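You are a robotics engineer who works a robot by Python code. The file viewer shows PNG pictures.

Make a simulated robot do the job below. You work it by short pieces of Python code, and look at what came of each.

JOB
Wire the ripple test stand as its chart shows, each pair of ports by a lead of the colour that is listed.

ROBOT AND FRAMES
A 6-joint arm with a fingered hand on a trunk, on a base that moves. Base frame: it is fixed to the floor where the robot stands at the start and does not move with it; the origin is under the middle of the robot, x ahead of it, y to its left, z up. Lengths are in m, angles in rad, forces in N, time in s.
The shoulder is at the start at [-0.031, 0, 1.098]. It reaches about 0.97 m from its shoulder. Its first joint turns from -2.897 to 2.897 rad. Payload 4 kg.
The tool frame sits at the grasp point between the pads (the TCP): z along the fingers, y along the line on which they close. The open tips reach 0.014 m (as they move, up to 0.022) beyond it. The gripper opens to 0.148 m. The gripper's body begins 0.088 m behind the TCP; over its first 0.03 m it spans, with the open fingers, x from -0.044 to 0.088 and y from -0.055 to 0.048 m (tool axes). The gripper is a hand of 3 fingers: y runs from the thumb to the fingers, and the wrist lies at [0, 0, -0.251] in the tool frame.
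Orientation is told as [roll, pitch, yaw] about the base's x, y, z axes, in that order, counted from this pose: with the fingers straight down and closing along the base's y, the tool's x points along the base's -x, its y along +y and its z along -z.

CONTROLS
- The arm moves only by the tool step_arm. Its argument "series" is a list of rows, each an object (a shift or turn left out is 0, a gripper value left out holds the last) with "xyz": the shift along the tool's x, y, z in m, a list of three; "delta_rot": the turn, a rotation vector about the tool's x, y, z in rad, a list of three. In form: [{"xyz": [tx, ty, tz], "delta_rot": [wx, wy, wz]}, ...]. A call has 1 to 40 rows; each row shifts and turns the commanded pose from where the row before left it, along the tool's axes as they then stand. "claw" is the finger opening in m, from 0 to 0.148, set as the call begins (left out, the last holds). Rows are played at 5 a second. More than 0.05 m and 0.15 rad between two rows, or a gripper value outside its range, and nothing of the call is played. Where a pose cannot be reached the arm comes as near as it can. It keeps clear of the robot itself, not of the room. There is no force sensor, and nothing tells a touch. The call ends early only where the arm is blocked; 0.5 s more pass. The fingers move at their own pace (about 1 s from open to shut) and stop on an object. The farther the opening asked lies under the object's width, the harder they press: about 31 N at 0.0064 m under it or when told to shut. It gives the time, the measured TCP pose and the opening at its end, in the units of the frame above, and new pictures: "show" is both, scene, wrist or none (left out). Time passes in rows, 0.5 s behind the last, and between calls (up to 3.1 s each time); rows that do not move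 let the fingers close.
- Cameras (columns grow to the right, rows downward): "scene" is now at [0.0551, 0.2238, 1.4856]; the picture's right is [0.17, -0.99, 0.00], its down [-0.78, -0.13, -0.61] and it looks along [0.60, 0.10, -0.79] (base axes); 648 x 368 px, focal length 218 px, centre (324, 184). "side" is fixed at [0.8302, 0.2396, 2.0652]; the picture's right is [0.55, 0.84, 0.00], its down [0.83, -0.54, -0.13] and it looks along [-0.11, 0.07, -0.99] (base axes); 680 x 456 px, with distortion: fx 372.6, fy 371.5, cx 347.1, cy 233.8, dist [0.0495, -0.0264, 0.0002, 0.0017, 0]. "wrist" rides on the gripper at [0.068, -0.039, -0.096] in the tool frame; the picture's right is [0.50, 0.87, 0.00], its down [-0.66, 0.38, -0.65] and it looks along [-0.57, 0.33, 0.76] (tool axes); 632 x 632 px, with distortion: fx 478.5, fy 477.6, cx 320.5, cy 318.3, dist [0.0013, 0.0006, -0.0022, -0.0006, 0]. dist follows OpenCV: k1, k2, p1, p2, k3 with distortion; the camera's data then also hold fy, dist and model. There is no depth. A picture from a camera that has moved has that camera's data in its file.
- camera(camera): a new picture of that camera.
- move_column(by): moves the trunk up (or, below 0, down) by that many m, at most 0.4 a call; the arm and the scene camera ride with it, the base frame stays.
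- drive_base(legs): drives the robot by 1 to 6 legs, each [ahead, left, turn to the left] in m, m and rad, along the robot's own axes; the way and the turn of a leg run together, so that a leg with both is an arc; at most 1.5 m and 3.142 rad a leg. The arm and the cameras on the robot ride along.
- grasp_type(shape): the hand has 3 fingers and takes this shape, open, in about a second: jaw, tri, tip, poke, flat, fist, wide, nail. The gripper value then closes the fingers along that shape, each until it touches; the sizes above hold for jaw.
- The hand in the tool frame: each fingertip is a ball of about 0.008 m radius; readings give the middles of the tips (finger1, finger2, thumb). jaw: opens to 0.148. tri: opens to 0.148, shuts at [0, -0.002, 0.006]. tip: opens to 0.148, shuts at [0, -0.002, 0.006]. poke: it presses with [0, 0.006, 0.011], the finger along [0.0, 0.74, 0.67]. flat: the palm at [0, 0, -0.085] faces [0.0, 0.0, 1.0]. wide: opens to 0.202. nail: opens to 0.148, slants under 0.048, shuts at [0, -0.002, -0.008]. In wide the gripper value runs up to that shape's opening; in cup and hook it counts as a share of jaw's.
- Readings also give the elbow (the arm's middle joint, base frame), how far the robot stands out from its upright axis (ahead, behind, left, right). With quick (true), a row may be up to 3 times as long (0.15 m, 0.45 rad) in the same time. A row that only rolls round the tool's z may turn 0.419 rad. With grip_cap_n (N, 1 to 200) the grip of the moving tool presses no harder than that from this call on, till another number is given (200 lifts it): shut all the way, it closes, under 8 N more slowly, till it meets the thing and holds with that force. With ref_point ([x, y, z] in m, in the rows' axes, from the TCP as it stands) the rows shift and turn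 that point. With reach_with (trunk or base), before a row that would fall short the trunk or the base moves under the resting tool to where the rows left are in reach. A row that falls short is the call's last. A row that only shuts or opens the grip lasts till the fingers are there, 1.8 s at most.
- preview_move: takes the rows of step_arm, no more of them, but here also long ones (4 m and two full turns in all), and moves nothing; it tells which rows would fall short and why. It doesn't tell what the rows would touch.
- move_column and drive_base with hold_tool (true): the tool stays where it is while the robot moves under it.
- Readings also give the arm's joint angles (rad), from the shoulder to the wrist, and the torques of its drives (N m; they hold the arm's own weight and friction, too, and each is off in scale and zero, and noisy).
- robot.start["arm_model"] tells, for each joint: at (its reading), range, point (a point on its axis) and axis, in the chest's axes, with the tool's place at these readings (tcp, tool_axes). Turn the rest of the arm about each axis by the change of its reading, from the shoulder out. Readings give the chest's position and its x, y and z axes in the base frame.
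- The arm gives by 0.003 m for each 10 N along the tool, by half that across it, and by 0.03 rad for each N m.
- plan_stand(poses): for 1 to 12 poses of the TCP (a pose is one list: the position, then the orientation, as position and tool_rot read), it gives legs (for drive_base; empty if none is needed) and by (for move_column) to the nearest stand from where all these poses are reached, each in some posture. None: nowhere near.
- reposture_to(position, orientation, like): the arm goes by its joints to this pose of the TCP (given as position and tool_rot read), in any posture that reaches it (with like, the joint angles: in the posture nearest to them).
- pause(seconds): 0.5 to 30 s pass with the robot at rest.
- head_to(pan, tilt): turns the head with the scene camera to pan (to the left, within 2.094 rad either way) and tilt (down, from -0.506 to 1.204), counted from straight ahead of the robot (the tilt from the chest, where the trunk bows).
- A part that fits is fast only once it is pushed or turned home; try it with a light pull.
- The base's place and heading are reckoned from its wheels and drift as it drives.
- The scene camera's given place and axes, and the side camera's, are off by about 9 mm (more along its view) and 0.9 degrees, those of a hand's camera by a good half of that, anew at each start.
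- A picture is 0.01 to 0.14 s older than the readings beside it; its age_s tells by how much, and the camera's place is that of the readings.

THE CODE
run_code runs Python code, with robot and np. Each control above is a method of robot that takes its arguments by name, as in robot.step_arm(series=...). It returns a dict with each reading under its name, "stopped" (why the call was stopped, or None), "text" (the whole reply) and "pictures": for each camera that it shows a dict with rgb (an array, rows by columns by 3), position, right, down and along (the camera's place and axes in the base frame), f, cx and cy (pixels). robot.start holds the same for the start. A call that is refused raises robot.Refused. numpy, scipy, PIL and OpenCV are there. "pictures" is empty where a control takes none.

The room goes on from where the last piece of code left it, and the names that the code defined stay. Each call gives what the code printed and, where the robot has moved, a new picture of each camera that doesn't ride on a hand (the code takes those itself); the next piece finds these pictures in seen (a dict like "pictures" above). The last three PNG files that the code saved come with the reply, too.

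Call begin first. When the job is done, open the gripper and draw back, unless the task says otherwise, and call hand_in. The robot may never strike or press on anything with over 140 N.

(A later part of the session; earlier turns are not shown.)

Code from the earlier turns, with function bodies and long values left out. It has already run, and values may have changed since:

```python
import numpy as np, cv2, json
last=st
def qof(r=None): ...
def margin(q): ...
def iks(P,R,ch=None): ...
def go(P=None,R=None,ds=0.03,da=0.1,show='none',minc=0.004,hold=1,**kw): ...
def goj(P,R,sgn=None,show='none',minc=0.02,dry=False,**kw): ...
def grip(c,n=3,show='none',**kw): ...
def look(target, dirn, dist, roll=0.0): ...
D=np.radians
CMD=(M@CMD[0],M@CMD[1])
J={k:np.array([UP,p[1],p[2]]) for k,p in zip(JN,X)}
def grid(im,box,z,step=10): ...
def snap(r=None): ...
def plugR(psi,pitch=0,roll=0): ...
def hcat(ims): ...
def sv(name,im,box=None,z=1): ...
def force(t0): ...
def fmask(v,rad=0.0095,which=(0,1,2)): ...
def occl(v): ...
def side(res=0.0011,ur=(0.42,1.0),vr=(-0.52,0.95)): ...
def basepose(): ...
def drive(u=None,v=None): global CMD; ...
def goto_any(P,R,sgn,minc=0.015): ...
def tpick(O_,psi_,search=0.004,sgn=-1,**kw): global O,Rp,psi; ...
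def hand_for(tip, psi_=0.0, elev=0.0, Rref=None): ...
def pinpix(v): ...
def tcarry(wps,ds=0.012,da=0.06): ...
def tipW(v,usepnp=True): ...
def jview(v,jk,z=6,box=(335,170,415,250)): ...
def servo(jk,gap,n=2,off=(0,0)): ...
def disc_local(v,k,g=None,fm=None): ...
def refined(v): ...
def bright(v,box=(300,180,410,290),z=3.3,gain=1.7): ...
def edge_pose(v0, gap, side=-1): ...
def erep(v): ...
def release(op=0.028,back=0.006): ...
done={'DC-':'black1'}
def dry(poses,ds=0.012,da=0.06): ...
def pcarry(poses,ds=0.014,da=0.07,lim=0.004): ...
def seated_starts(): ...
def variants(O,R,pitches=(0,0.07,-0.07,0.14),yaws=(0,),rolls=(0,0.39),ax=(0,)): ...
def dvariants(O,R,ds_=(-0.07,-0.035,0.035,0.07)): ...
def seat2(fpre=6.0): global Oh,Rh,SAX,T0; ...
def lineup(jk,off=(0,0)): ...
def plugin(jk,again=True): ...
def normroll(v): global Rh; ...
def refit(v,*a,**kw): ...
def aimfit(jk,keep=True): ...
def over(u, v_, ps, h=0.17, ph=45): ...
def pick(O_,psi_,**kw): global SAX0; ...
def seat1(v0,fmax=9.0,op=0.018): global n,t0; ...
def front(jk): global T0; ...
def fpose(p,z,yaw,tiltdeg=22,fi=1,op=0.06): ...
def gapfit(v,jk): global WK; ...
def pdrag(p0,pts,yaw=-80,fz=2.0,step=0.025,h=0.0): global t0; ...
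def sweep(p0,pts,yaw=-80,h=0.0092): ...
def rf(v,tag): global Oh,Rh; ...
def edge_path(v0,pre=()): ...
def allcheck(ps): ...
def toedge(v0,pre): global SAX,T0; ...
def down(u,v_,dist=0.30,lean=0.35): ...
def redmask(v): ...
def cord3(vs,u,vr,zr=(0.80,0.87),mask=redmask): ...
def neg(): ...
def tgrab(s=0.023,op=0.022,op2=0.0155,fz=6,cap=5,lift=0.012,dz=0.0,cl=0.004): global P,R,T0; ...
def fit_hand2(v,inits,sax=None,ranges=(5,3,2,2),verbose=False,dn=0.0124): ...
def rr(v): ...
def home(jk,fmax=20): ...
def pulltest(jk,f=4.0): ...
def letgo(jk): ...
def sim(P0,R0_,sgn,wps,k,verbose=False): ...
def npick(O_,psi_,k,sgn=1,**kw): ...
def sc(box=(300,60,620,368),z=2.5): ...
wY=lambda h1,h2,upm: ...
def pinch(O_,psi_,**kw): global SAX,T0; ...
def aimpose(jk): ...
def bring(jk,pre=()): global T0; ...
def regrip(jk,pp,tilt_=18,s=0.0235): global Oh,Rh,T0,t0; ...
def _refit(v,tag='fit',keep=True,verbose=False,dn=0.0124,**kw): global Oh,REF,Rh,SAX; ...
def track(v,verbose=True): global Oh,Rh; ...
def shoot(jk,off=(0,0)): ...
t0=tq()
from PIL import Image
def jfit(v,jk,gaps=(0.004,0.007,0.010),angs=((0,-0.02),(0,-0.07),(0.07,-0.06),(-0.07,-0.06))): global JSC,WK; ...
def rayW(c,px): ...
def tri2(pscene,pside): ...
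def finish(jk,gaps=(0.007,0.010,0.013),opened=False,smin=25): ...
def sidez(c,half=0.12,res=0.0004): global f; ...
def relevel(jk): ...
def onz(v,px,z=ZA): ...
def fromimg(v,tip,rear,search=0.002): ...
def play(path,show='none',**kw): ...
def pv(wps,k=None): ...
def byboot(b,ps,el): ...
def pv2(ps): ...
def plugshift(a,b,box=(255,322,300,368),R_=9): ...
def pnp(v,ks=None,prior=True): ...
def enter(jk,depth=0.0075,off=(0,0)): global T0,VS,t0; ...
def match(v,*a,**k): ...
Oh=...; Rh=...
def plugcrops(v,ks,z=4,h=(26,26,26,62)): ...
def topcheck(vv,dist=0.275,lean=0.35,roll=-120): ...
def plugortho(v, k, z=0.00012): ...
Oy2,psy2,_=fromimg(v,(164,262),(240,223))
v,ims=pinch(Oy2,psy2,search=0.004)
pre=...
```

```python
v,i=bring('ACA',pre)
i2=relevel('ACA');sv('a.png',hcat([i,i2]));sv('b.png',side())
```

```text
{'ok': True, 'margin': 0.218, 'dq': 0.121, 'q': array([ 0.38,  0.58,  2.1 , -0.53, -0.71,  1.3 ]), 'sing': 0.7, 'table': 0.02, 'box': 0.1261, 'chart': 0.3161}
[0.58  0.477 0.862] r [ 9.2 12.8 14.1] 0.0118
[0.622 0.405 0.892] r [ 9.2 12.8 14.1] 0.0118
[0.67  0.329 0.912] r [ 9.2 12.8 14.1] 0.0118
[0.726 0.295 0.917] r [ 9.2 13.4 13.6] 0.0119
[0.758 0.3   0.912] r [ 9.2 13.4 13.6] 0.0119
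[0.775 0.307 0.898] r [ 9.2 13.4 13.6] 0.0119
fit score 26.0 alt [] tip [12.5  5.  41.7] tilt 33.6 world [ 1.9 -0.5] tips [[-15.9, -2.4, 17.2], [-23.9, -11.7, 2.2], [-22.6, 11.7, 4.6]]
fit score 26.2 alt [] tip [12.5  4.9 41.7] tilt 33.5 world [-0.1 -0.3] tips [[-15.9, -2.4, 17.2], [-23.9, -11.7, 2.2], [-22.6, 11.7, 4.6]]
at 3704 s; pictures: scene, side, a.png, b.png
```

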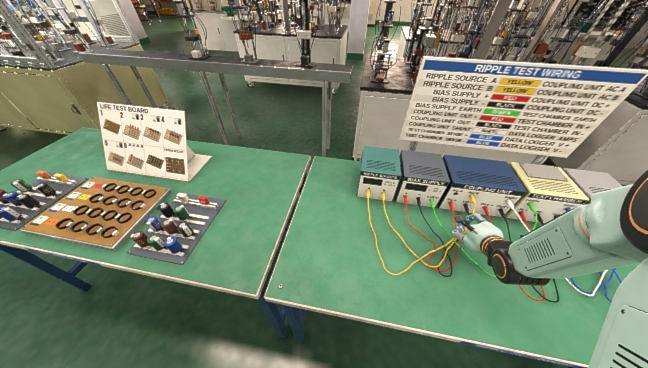

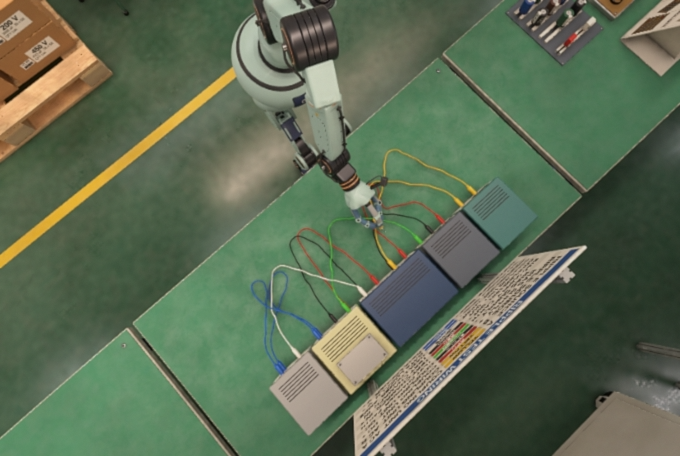

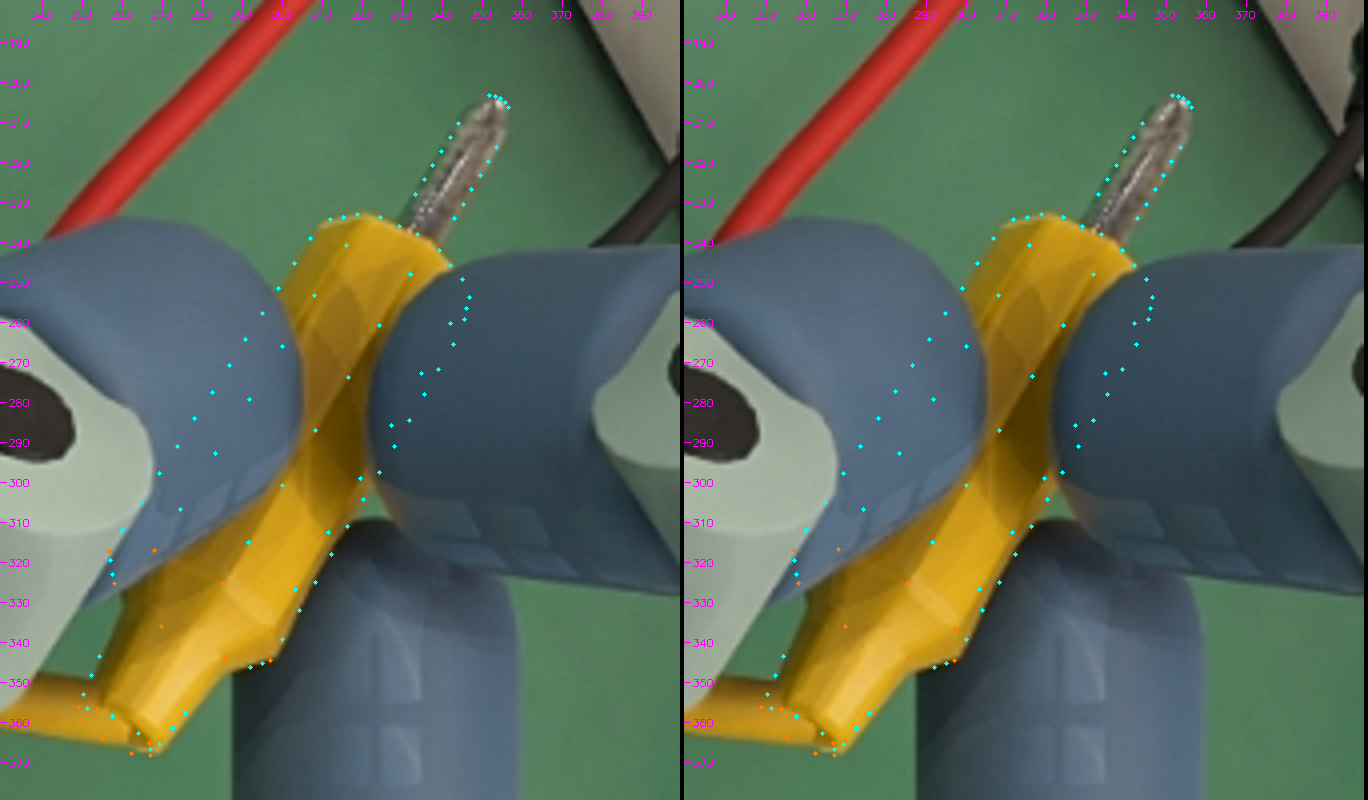

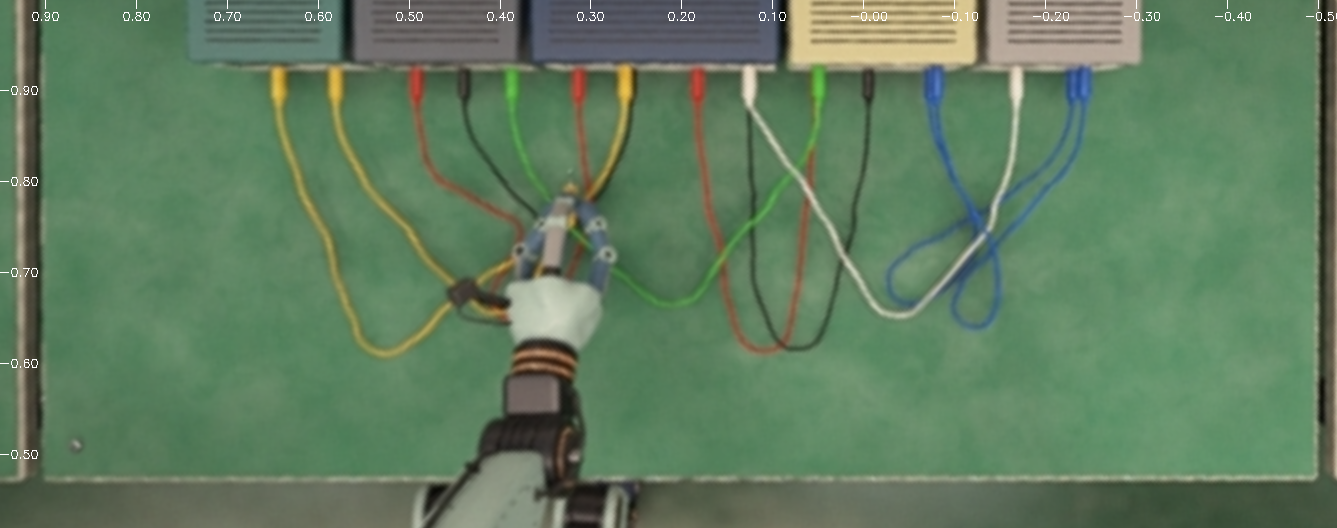

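```python
ok=shoot('ACA',off=(0,0.1));sv('a.png',snap()['rgb'])
```

```text
track [-0.2 -0.   0.1]
JAM
[[-9.2, 0.7, 0.3, -1.2, 0.0, -0.0], [-7.8, 0.6, -0.4, 0.6, 0.0, -0.0], [-6.8, -0.2, -0.7, 1.1, 0.0, -0.0], [-4.8, 0.2, 0.2, 1.9, 0.0, -0.0], [-2.6, -0.9, 0.2, -0.6, 0.0, 0.0], [-3.0, 0.1, 0.2, -0.9, 0.0, 0.0], [-1.7, -0.6, 0.2, -0.1, 0.0, 0.0], [-3.0, -0.6, 0.3, -0.8, 0.0, 0.0], [-2.9, -0.8, 0.3, 0.3, 0.0, 0.0], [-1.9, 0.1, 0.1, 0.5, 0.0, 0.0], [-1.5, -0.7, -1.0, -0.3, 0.0, 0.0], [-0.7, -0.1, 0.3, -0.5, 0.0, 0.0], [-0.7, -0.1, 0.3, 0.1, 0.0, 0.0], [0.7, 1.5, 0.4, 0.7, 0.0, 0.0], [1.0, 0.5, 0.2, 1.0, 0.0, 0.0], [2.4, 0.7, 0.6, 0.1, 0.0, 0.0], [3.7, 0.7, 0.3, 1.3, 0.0, 0.0], [4.5, 1.0, 0.5, 1.3, 0.7, 0.9]]
entered False
at 3715 s; pictures: scene, side, b.png, c.png, a.png
```

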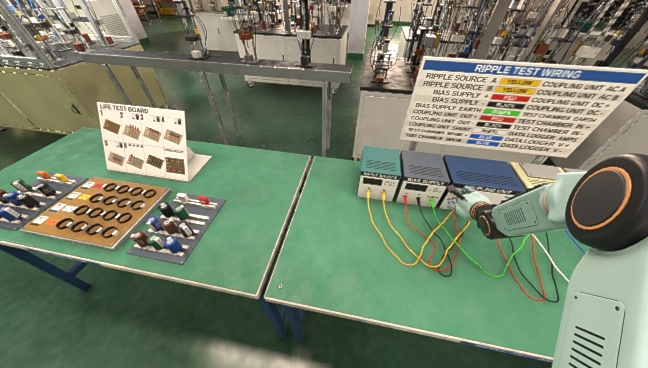

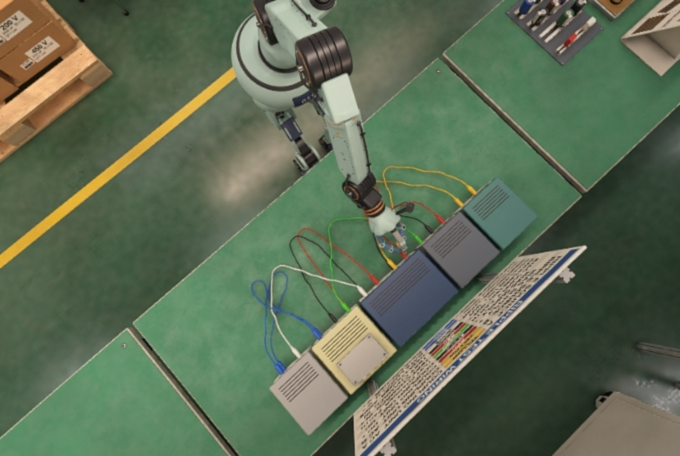

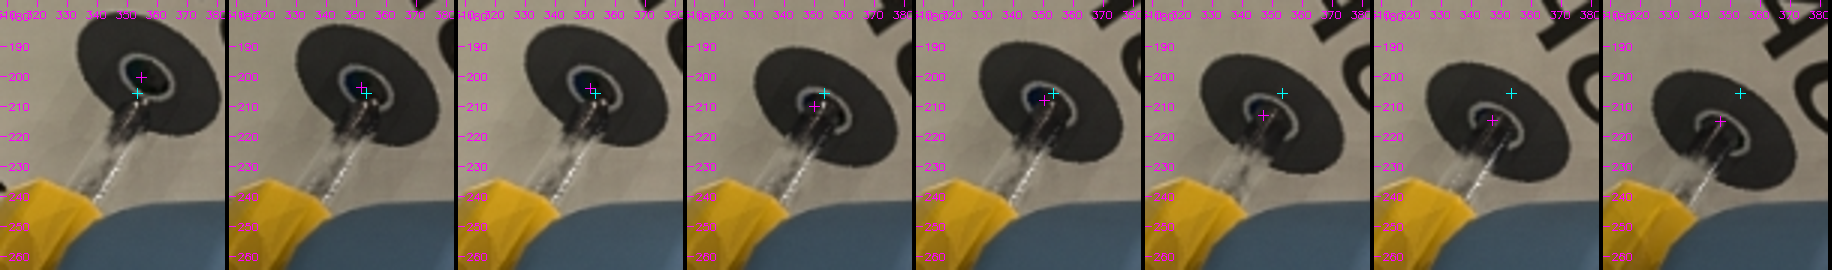

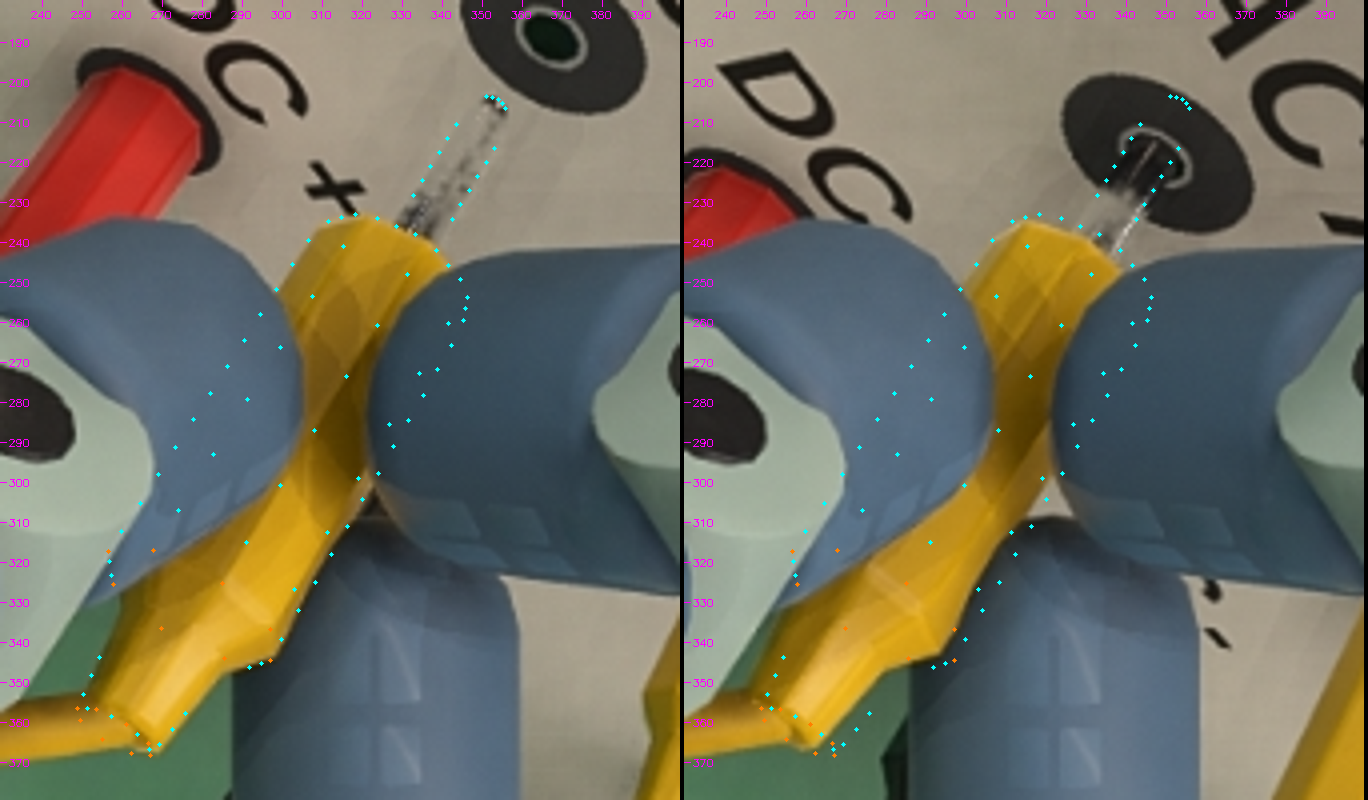

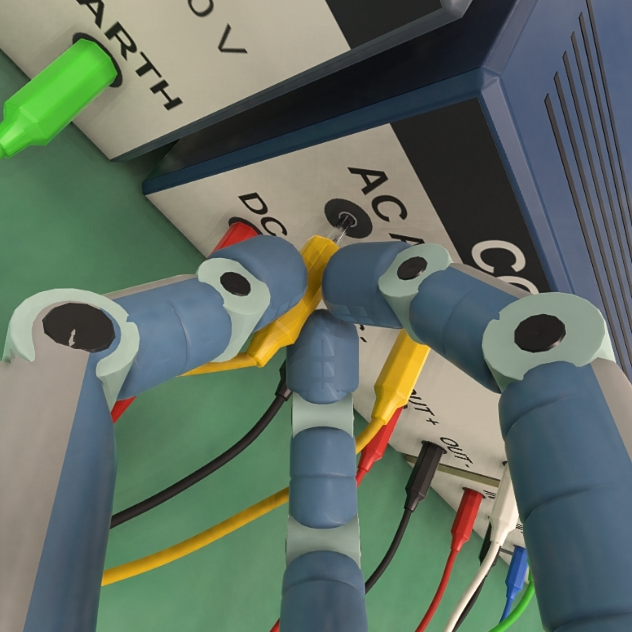

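```python
ims=[];r0=rr(snap())[1:].mean();p_=pinpix(VS[0]).astype(int)
for k in range(3):
    v=snap(play([(CMD[0]+[0.001,-0.0002,-0.0005],CMD[1])],show='wrist'));d=tipW(v)[0]-J['ACA'];F=force(t0)
    print((d*1e3).round(1),F.round(1),rr(v),plugshift(VS[0],v).round(1));ims.append(grid(v['rgb'],(240,185,385,380),3,20))
    if r0-rr(v)[1:].mean()>1.3 or -F[0]>5.5: break
sv('a.png',hcat(ims))
```

```text
[ 5.4  0.2 -1.3] [ 0.1 -0.3 -0.9] [ 9.2 13.2 12.7] [-6.2  0.1]
[ 6.1 -0.5 -1.1] [-1.  -0.1 -0. ] [ 9.2 12.9 12.7] [-8.  2.]
[ 7.7 -1.1 -1.8] [-0.8  0.1 -0.4] [ 9.2 12.6 12.7] [-9.  4.]
at 3716 s; pictures: scene, side, a.png
```

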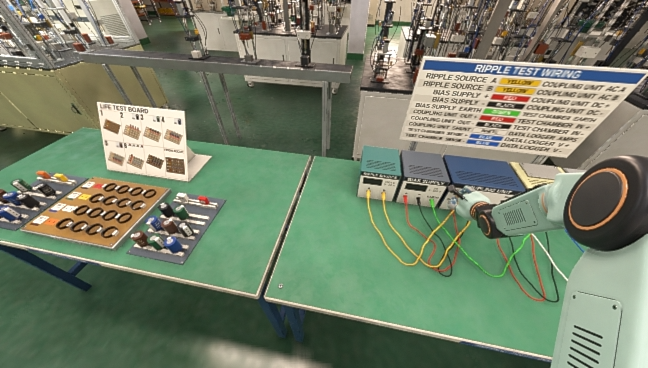

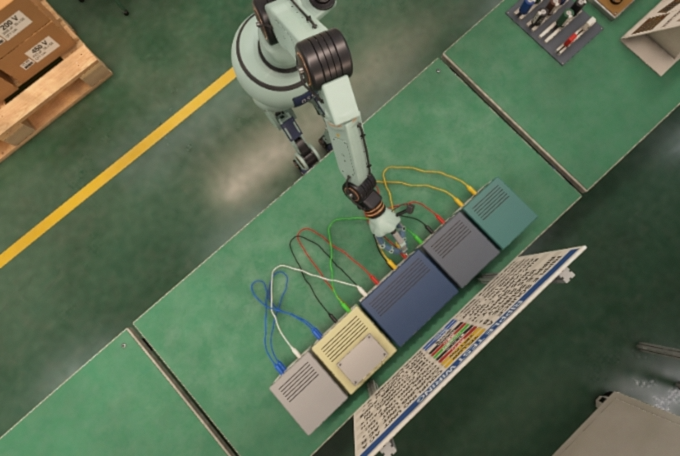

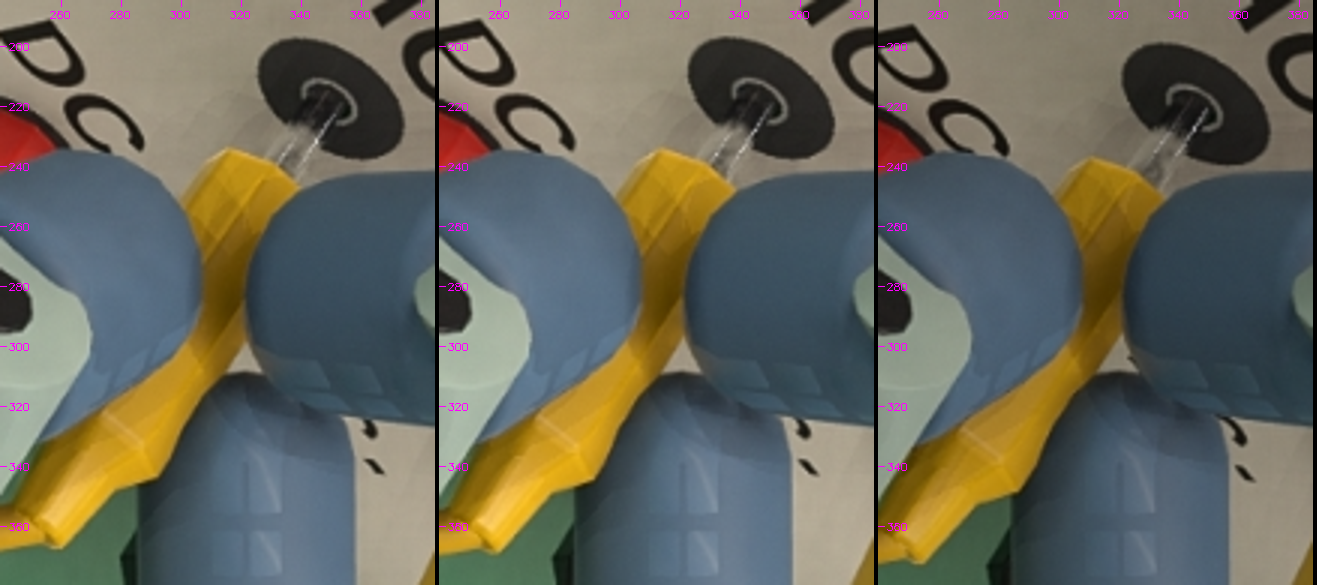

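```python
v=snap();c=refined(v)
_fm=fmask;fmask=occl
try: x,pp,i0=jfit(v,'ACA',gaps=(0.011,0.013,0.015))
finally: fmask=_fm
Pt,Rt_=c['tool'];TW=Pt+v['tips']@Rt_.T;print('tips in plug frame',(((TW-pp[0])@plugR(x[3],x[4]))*1e3).round(1).tolist(),last['opening'])
sv('a.png',hcat([i0,grid(v['rgb'],(200,170,420,400),3.5,20)]))
```

```text
Traceback (most recent call last):
  File "code179", line 20, in jfit
    c=refined(v);best=None;W0_=dict(WK);WK=dict(WK,pin=0,tip=0,front=0.5);m_=fmask(v)
  File "code75", line 36, in refined
    r_=pnp(v);c=dict(v)
  File "code280", line 9, in pnp
    def pnp(v,ks=None,prior=True): return _pnp0(v,ks or [k for k in JN if k not in done],prior)
                                          ~~~~~^^^^^^^^^^^^^^^^^^^^^^^^^^^^^^^^^^^^^^^^^^^^^^^^
  File "code75", line 27, in pnp
    g=cv2.GaussianBlur(cv2.cvtColor(v['rgb'].astype(np.uint8),cv2.COLOR_RGB2GRAY).astype(np.float32),(0,0),0.5);fm=fmask(v,0.009)
                                                                                                                   ~~~~~^^^^^^^^^
TypeError: occl() takes 1 positional argument but 2 were given
at 3716 s; pictures: none, as the robot has not moved
```

```python
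v=snap();c=refined(v)
_fm=fmask;M_=occl(v);fmask=lambda v_,r=None:(M_ if r is None else _fm(v_,r))
try: x,pp,i0=jfit(v,'ACA',gaps=(0.011,0.013,0.015))
finally: fmask=_fm
Pt,Rt_=c['tool'];TW=Pt+v['tips']@Rt_.T;print('tips in plug frame',(((TW-pp[0])@plugR(x[3],x[4]))*1e3).round(1).tolist(),last['opening'])
sv('a.png',hcat([i0,grid(v['rgb'],(200,170,420,400),3.5,20)]))
```

```text
ACA gap mm 12.2 lat [-0.4 -0. ] yaw,pitch [ 0.4 -4.7] score 14.5
tips in plug frame [[-12.6, -1.3, 18.5], [-22.1, -10.9, 5.5], [-21.0, 10.5, 5.3]] 0.0115
at 3716 s; pictures: a.png
```

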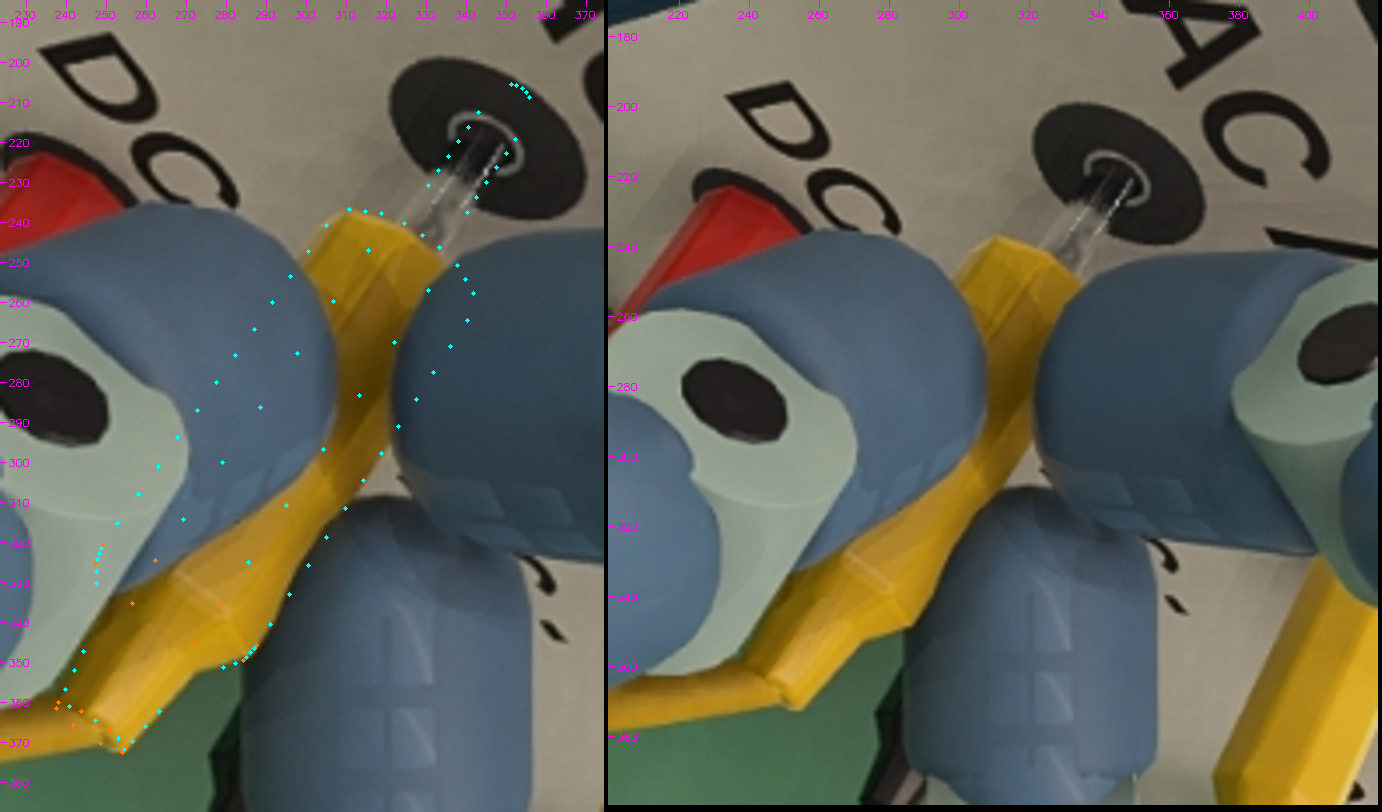

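```python
grip(0.028,n=5,grip_cap_n=200)
v=snap(go(CMD[0]+[-0.003,0,-0.002],ds=0.005,minc=-0.004,show='wrist'))
x,pp,i0=jfit(v,'ACA',gaps=(0.010,0.013,0.015));sv('a.png',hcat([v['rgb'],i0]))
```

```text
ACA gap mm 12.7 lat [-0.2  0. ] yaw,pitch [ 0.1 -5.5] score 36.2
at 3719 s; pictures: scene, side, a.png
```

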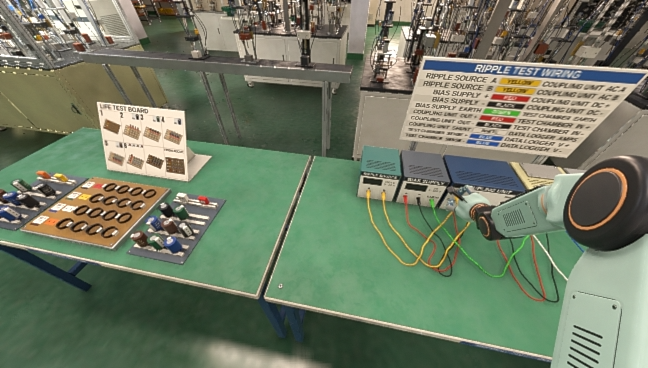

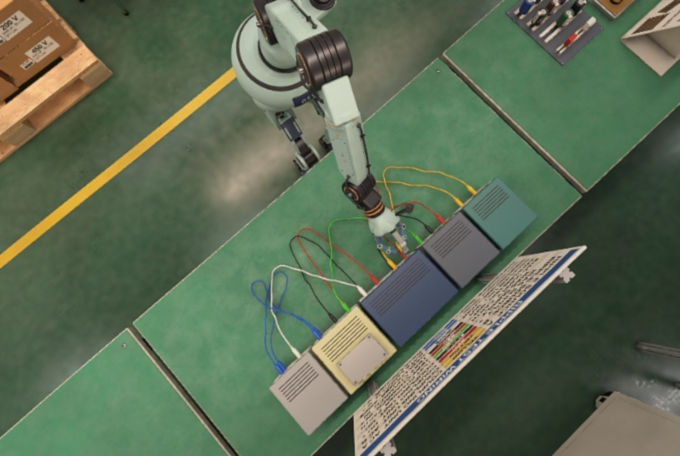

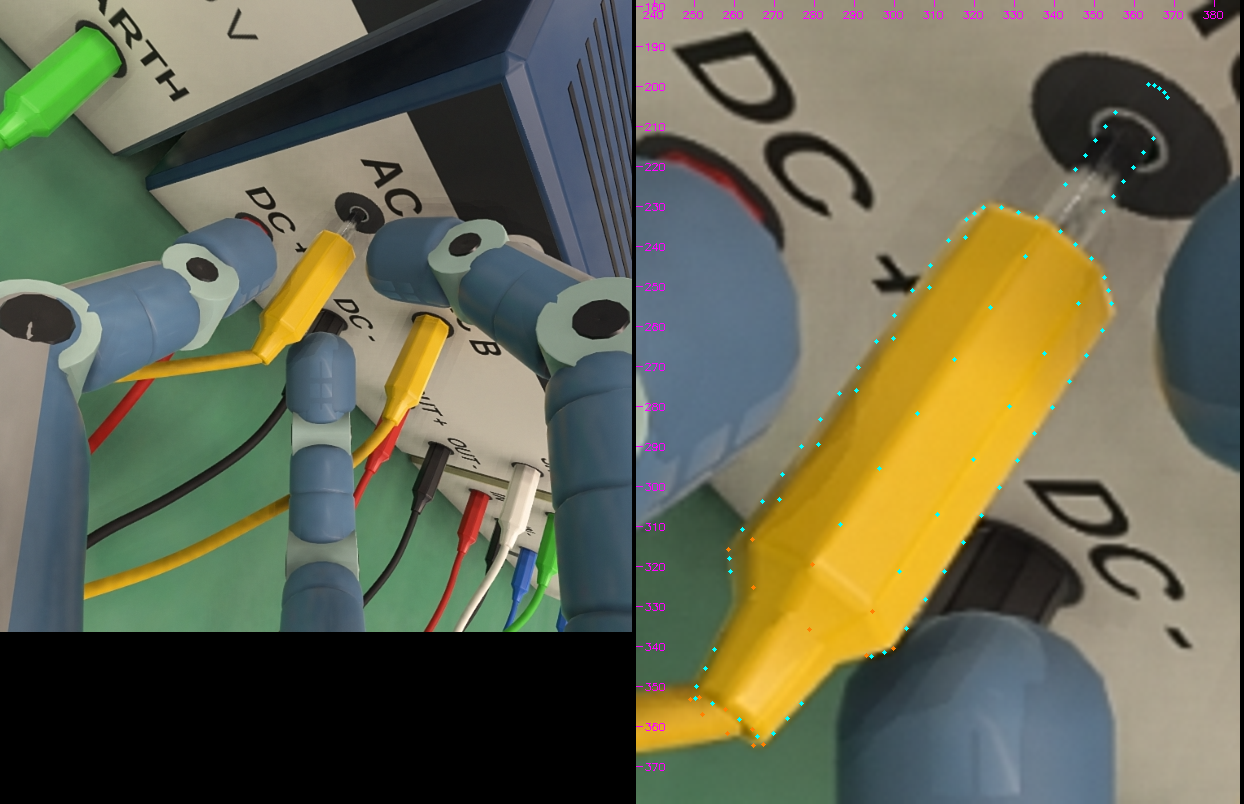

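```python
x=finish('ACA',gaps=(0.010,0.013,0.015),opened=True)
```

```text
ACA gap mm 12.7 lat [-0.2 -0. ] yaw,pitch [ 0.1 -5.4] score 35.7
regrip err [ 0.  -0.1 -0.3] r [11.  13.6  9.8] F [-2.   0.2  0.4]
[(6.7, 3.4, -0.3), (8.9, 6.6, 1.0), (10.9, 3.4, 0.1), (12.3, 3.2, -0.1), (12.7, 6.9, 0.9), (14.3, 10.2, 0.6), (15.7, 11.8, 0.2), (18.8, 11.0, 1.2), (20.0, 15.4, 1.6), (20.2, 15.2, 0.9), (20.4, 20.3, 1.4)] lat [1.3 0.1] [-20.3   2.2   1.4] slip 1.5
pull [ 9.9  1.4 -1.1] depth 17.6
re-press [0.1 2.1 0.1]
ACA gap mm -0.1 lat [-0.1 -0. ] yaw,pitch [0.9 0.1] score 43.8
at 3738 s; pictures: scene, side, a.png
```

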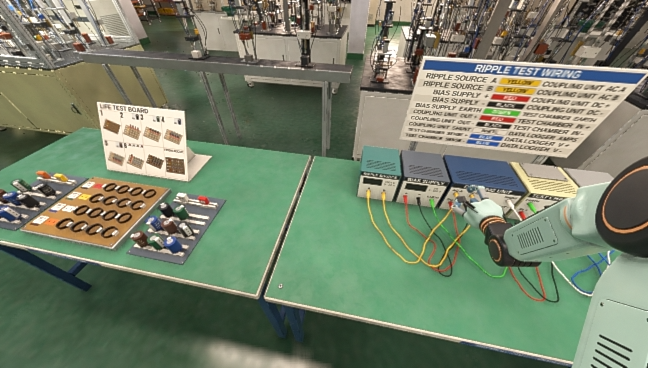

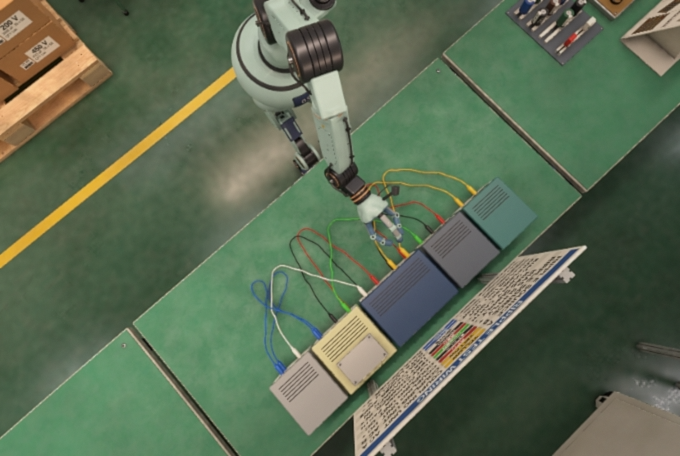

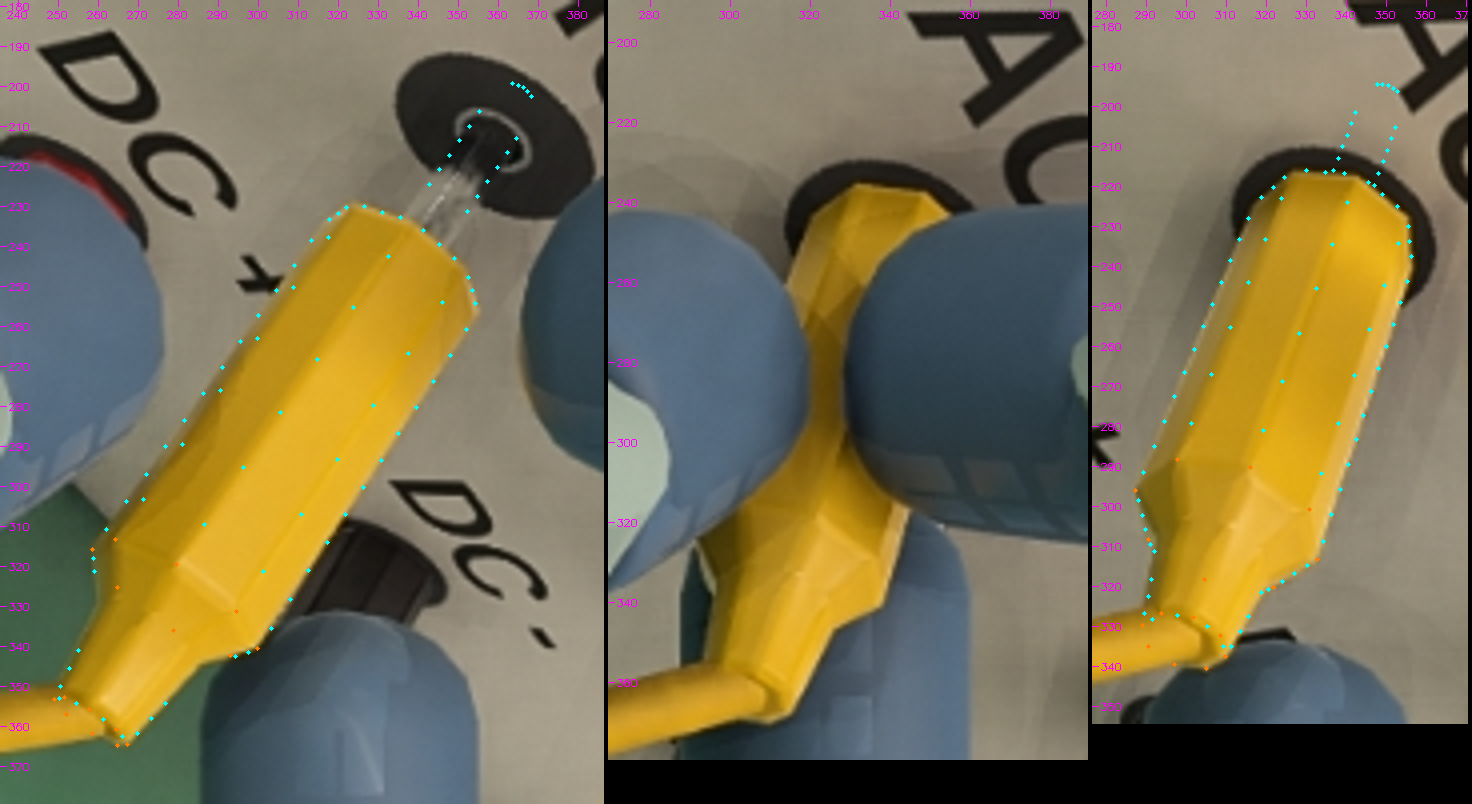

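```python
done['ACA']='Y2'
go(CMD[0]+[-0.04,0.03,0.05]);grip(0.14,n=3,grip_cap_n=200)
v=down(0.70,basepose()[1],0.34)
P,R=look([0.915,0.33,0.87],[0.35,0,-1],0.30,D(-120));goj(P+[-0.12,0,0.0],R,minc=0.03)
VD=[topcheck(0.19),topcheck(0.36),topcheck(0.53)]
sv('a.png',hcat([x['rgb'] for x in VD]))
sv('b.png',hcat([plugortho(VD[1],k) for k in ('ACB','DC-','ACA')]+[plugortho(VD[0],k) for k in ('DC+','OUT-')]))
sv('c.png',hcat([plugortho(VD[1],k) for k in ('BE','B-')]+[plugortho(VD[2],k) for k in ('B+','B','A')]))
```

```text
at 3755 s; pictures: scene, side, a.png, b.png, c.png
```

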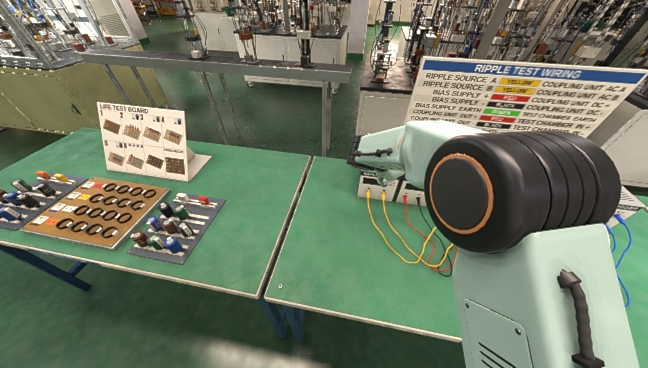

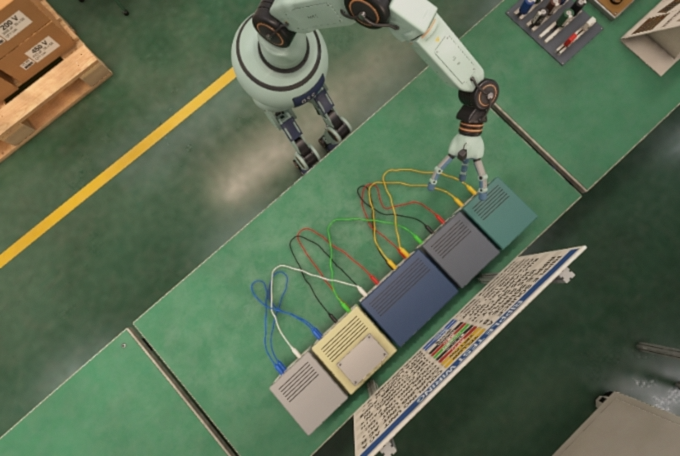

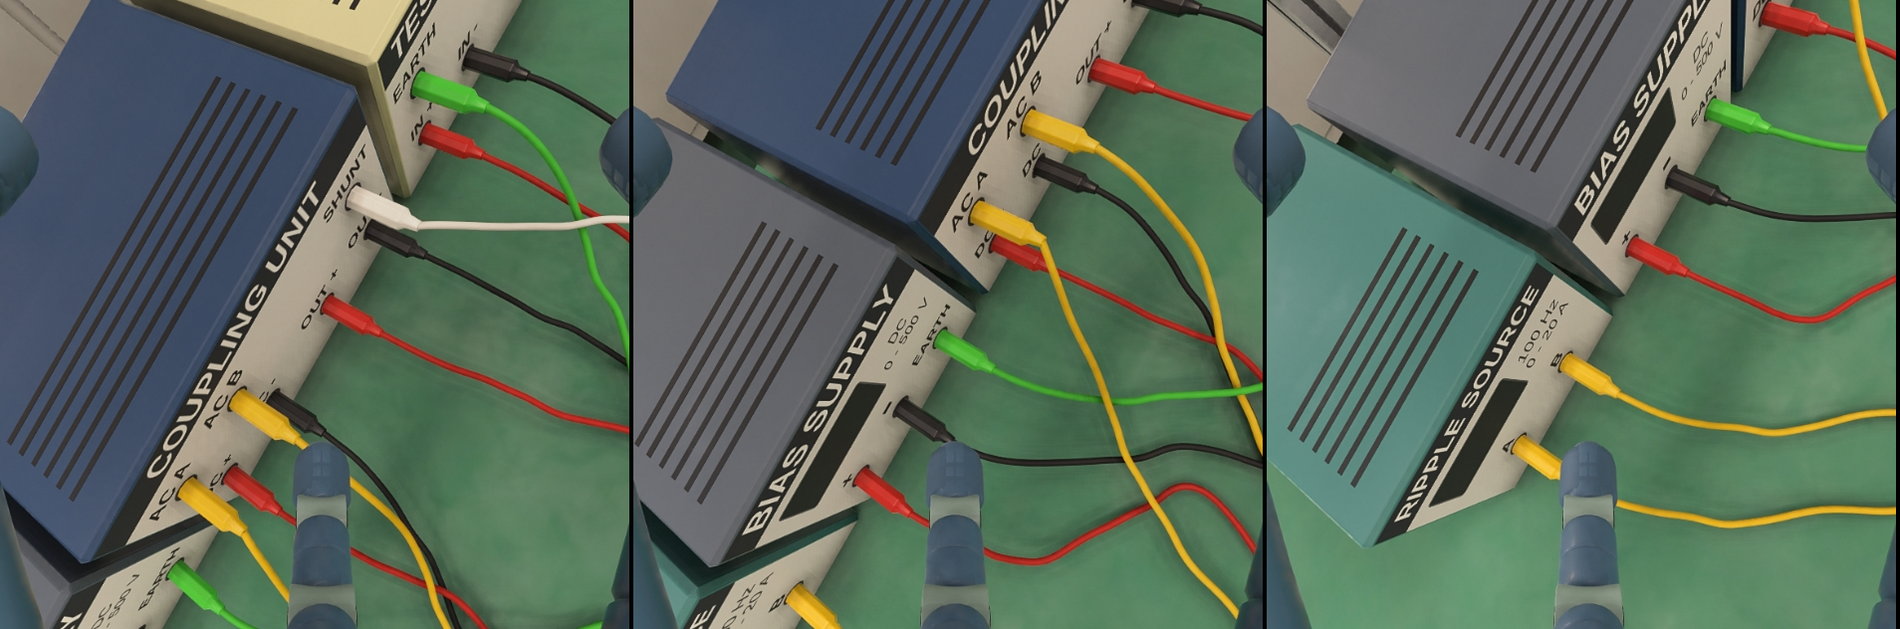

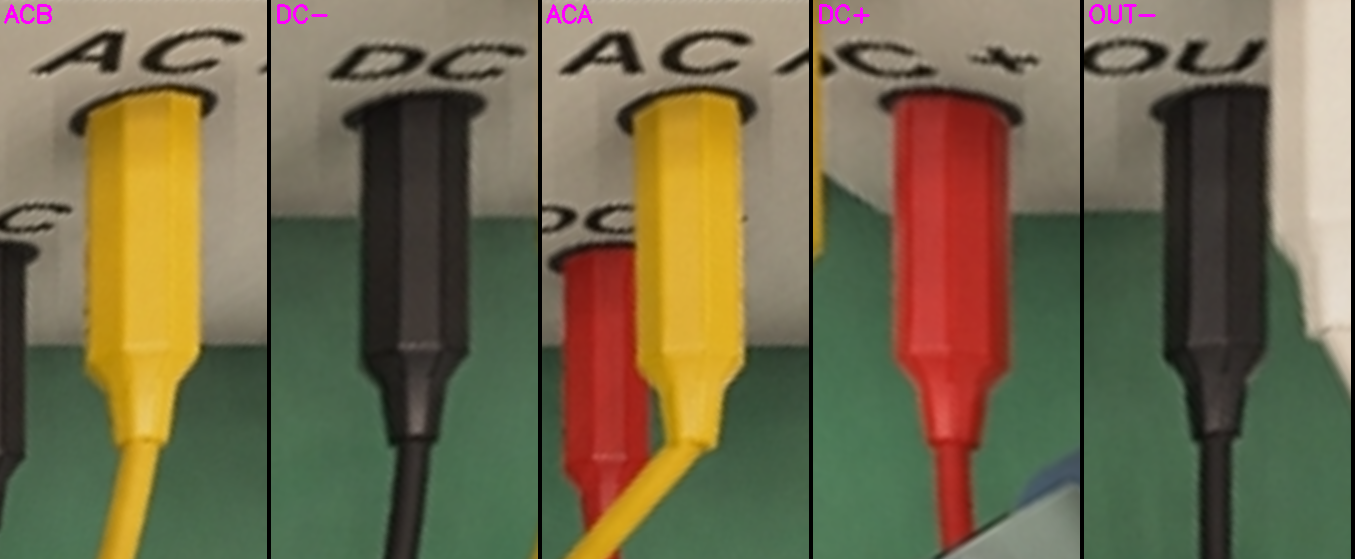

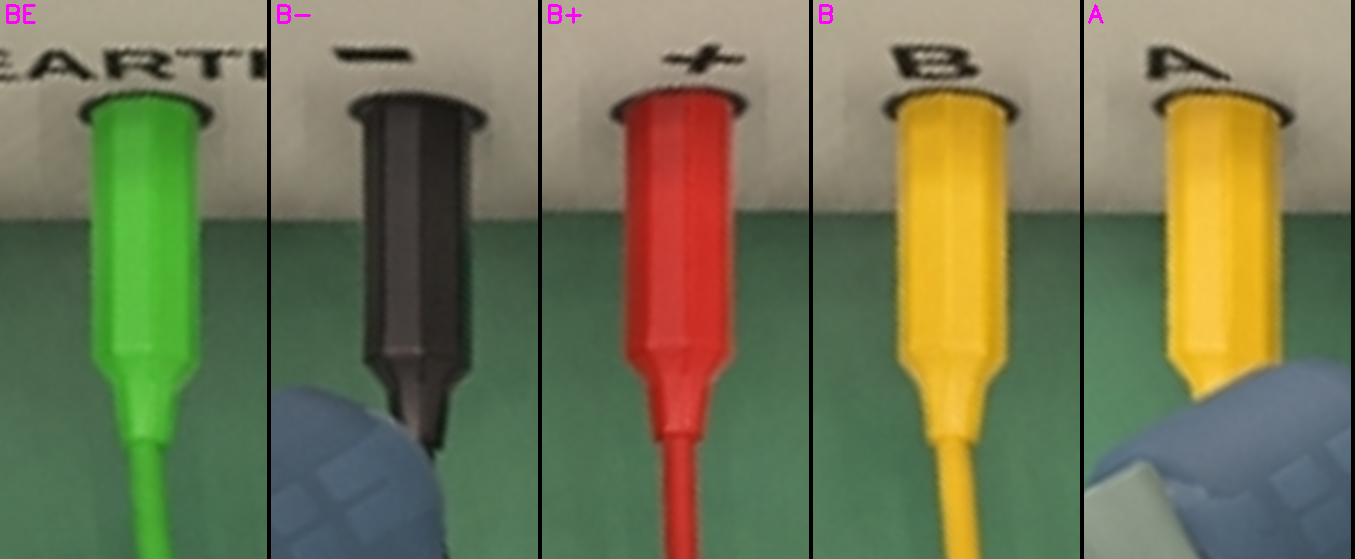

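```python
go(CMD[0]+[-0.12,-0.05,0.03])
v=down(0.70,basepose()[1],0.36)
P,R=look([1.13,0.2,1.12],[1,-0.35,-0.45],0.56,0);s=iks(P,R);print(P.round(2),[(q.round(2),round(margin(q),2)) for q in s])
try:
    v=snap(goj(P,R,show='wrist',minc=0.03));I=Image.fromarray(v['rgb'].astype(np.uint8)).rotate(180).resize((1264,1264),Image.LANCZOS);sv('a.png',np.array(I))
except Exception as e: print('refused',str(e)[:200])
sv('b.png',side())
```

```text
[0.75 0.33 1.29] [(array([ 0.24,  0.12,  1.21,  3.13, -1.21,  2.19]), -0.27), (array([ 0.24,  0.12,  1.22, -0.01,  1.21, -0.95]), 0.8)]
at 3763 s; pictures: scene, side, a.png, b.png
```

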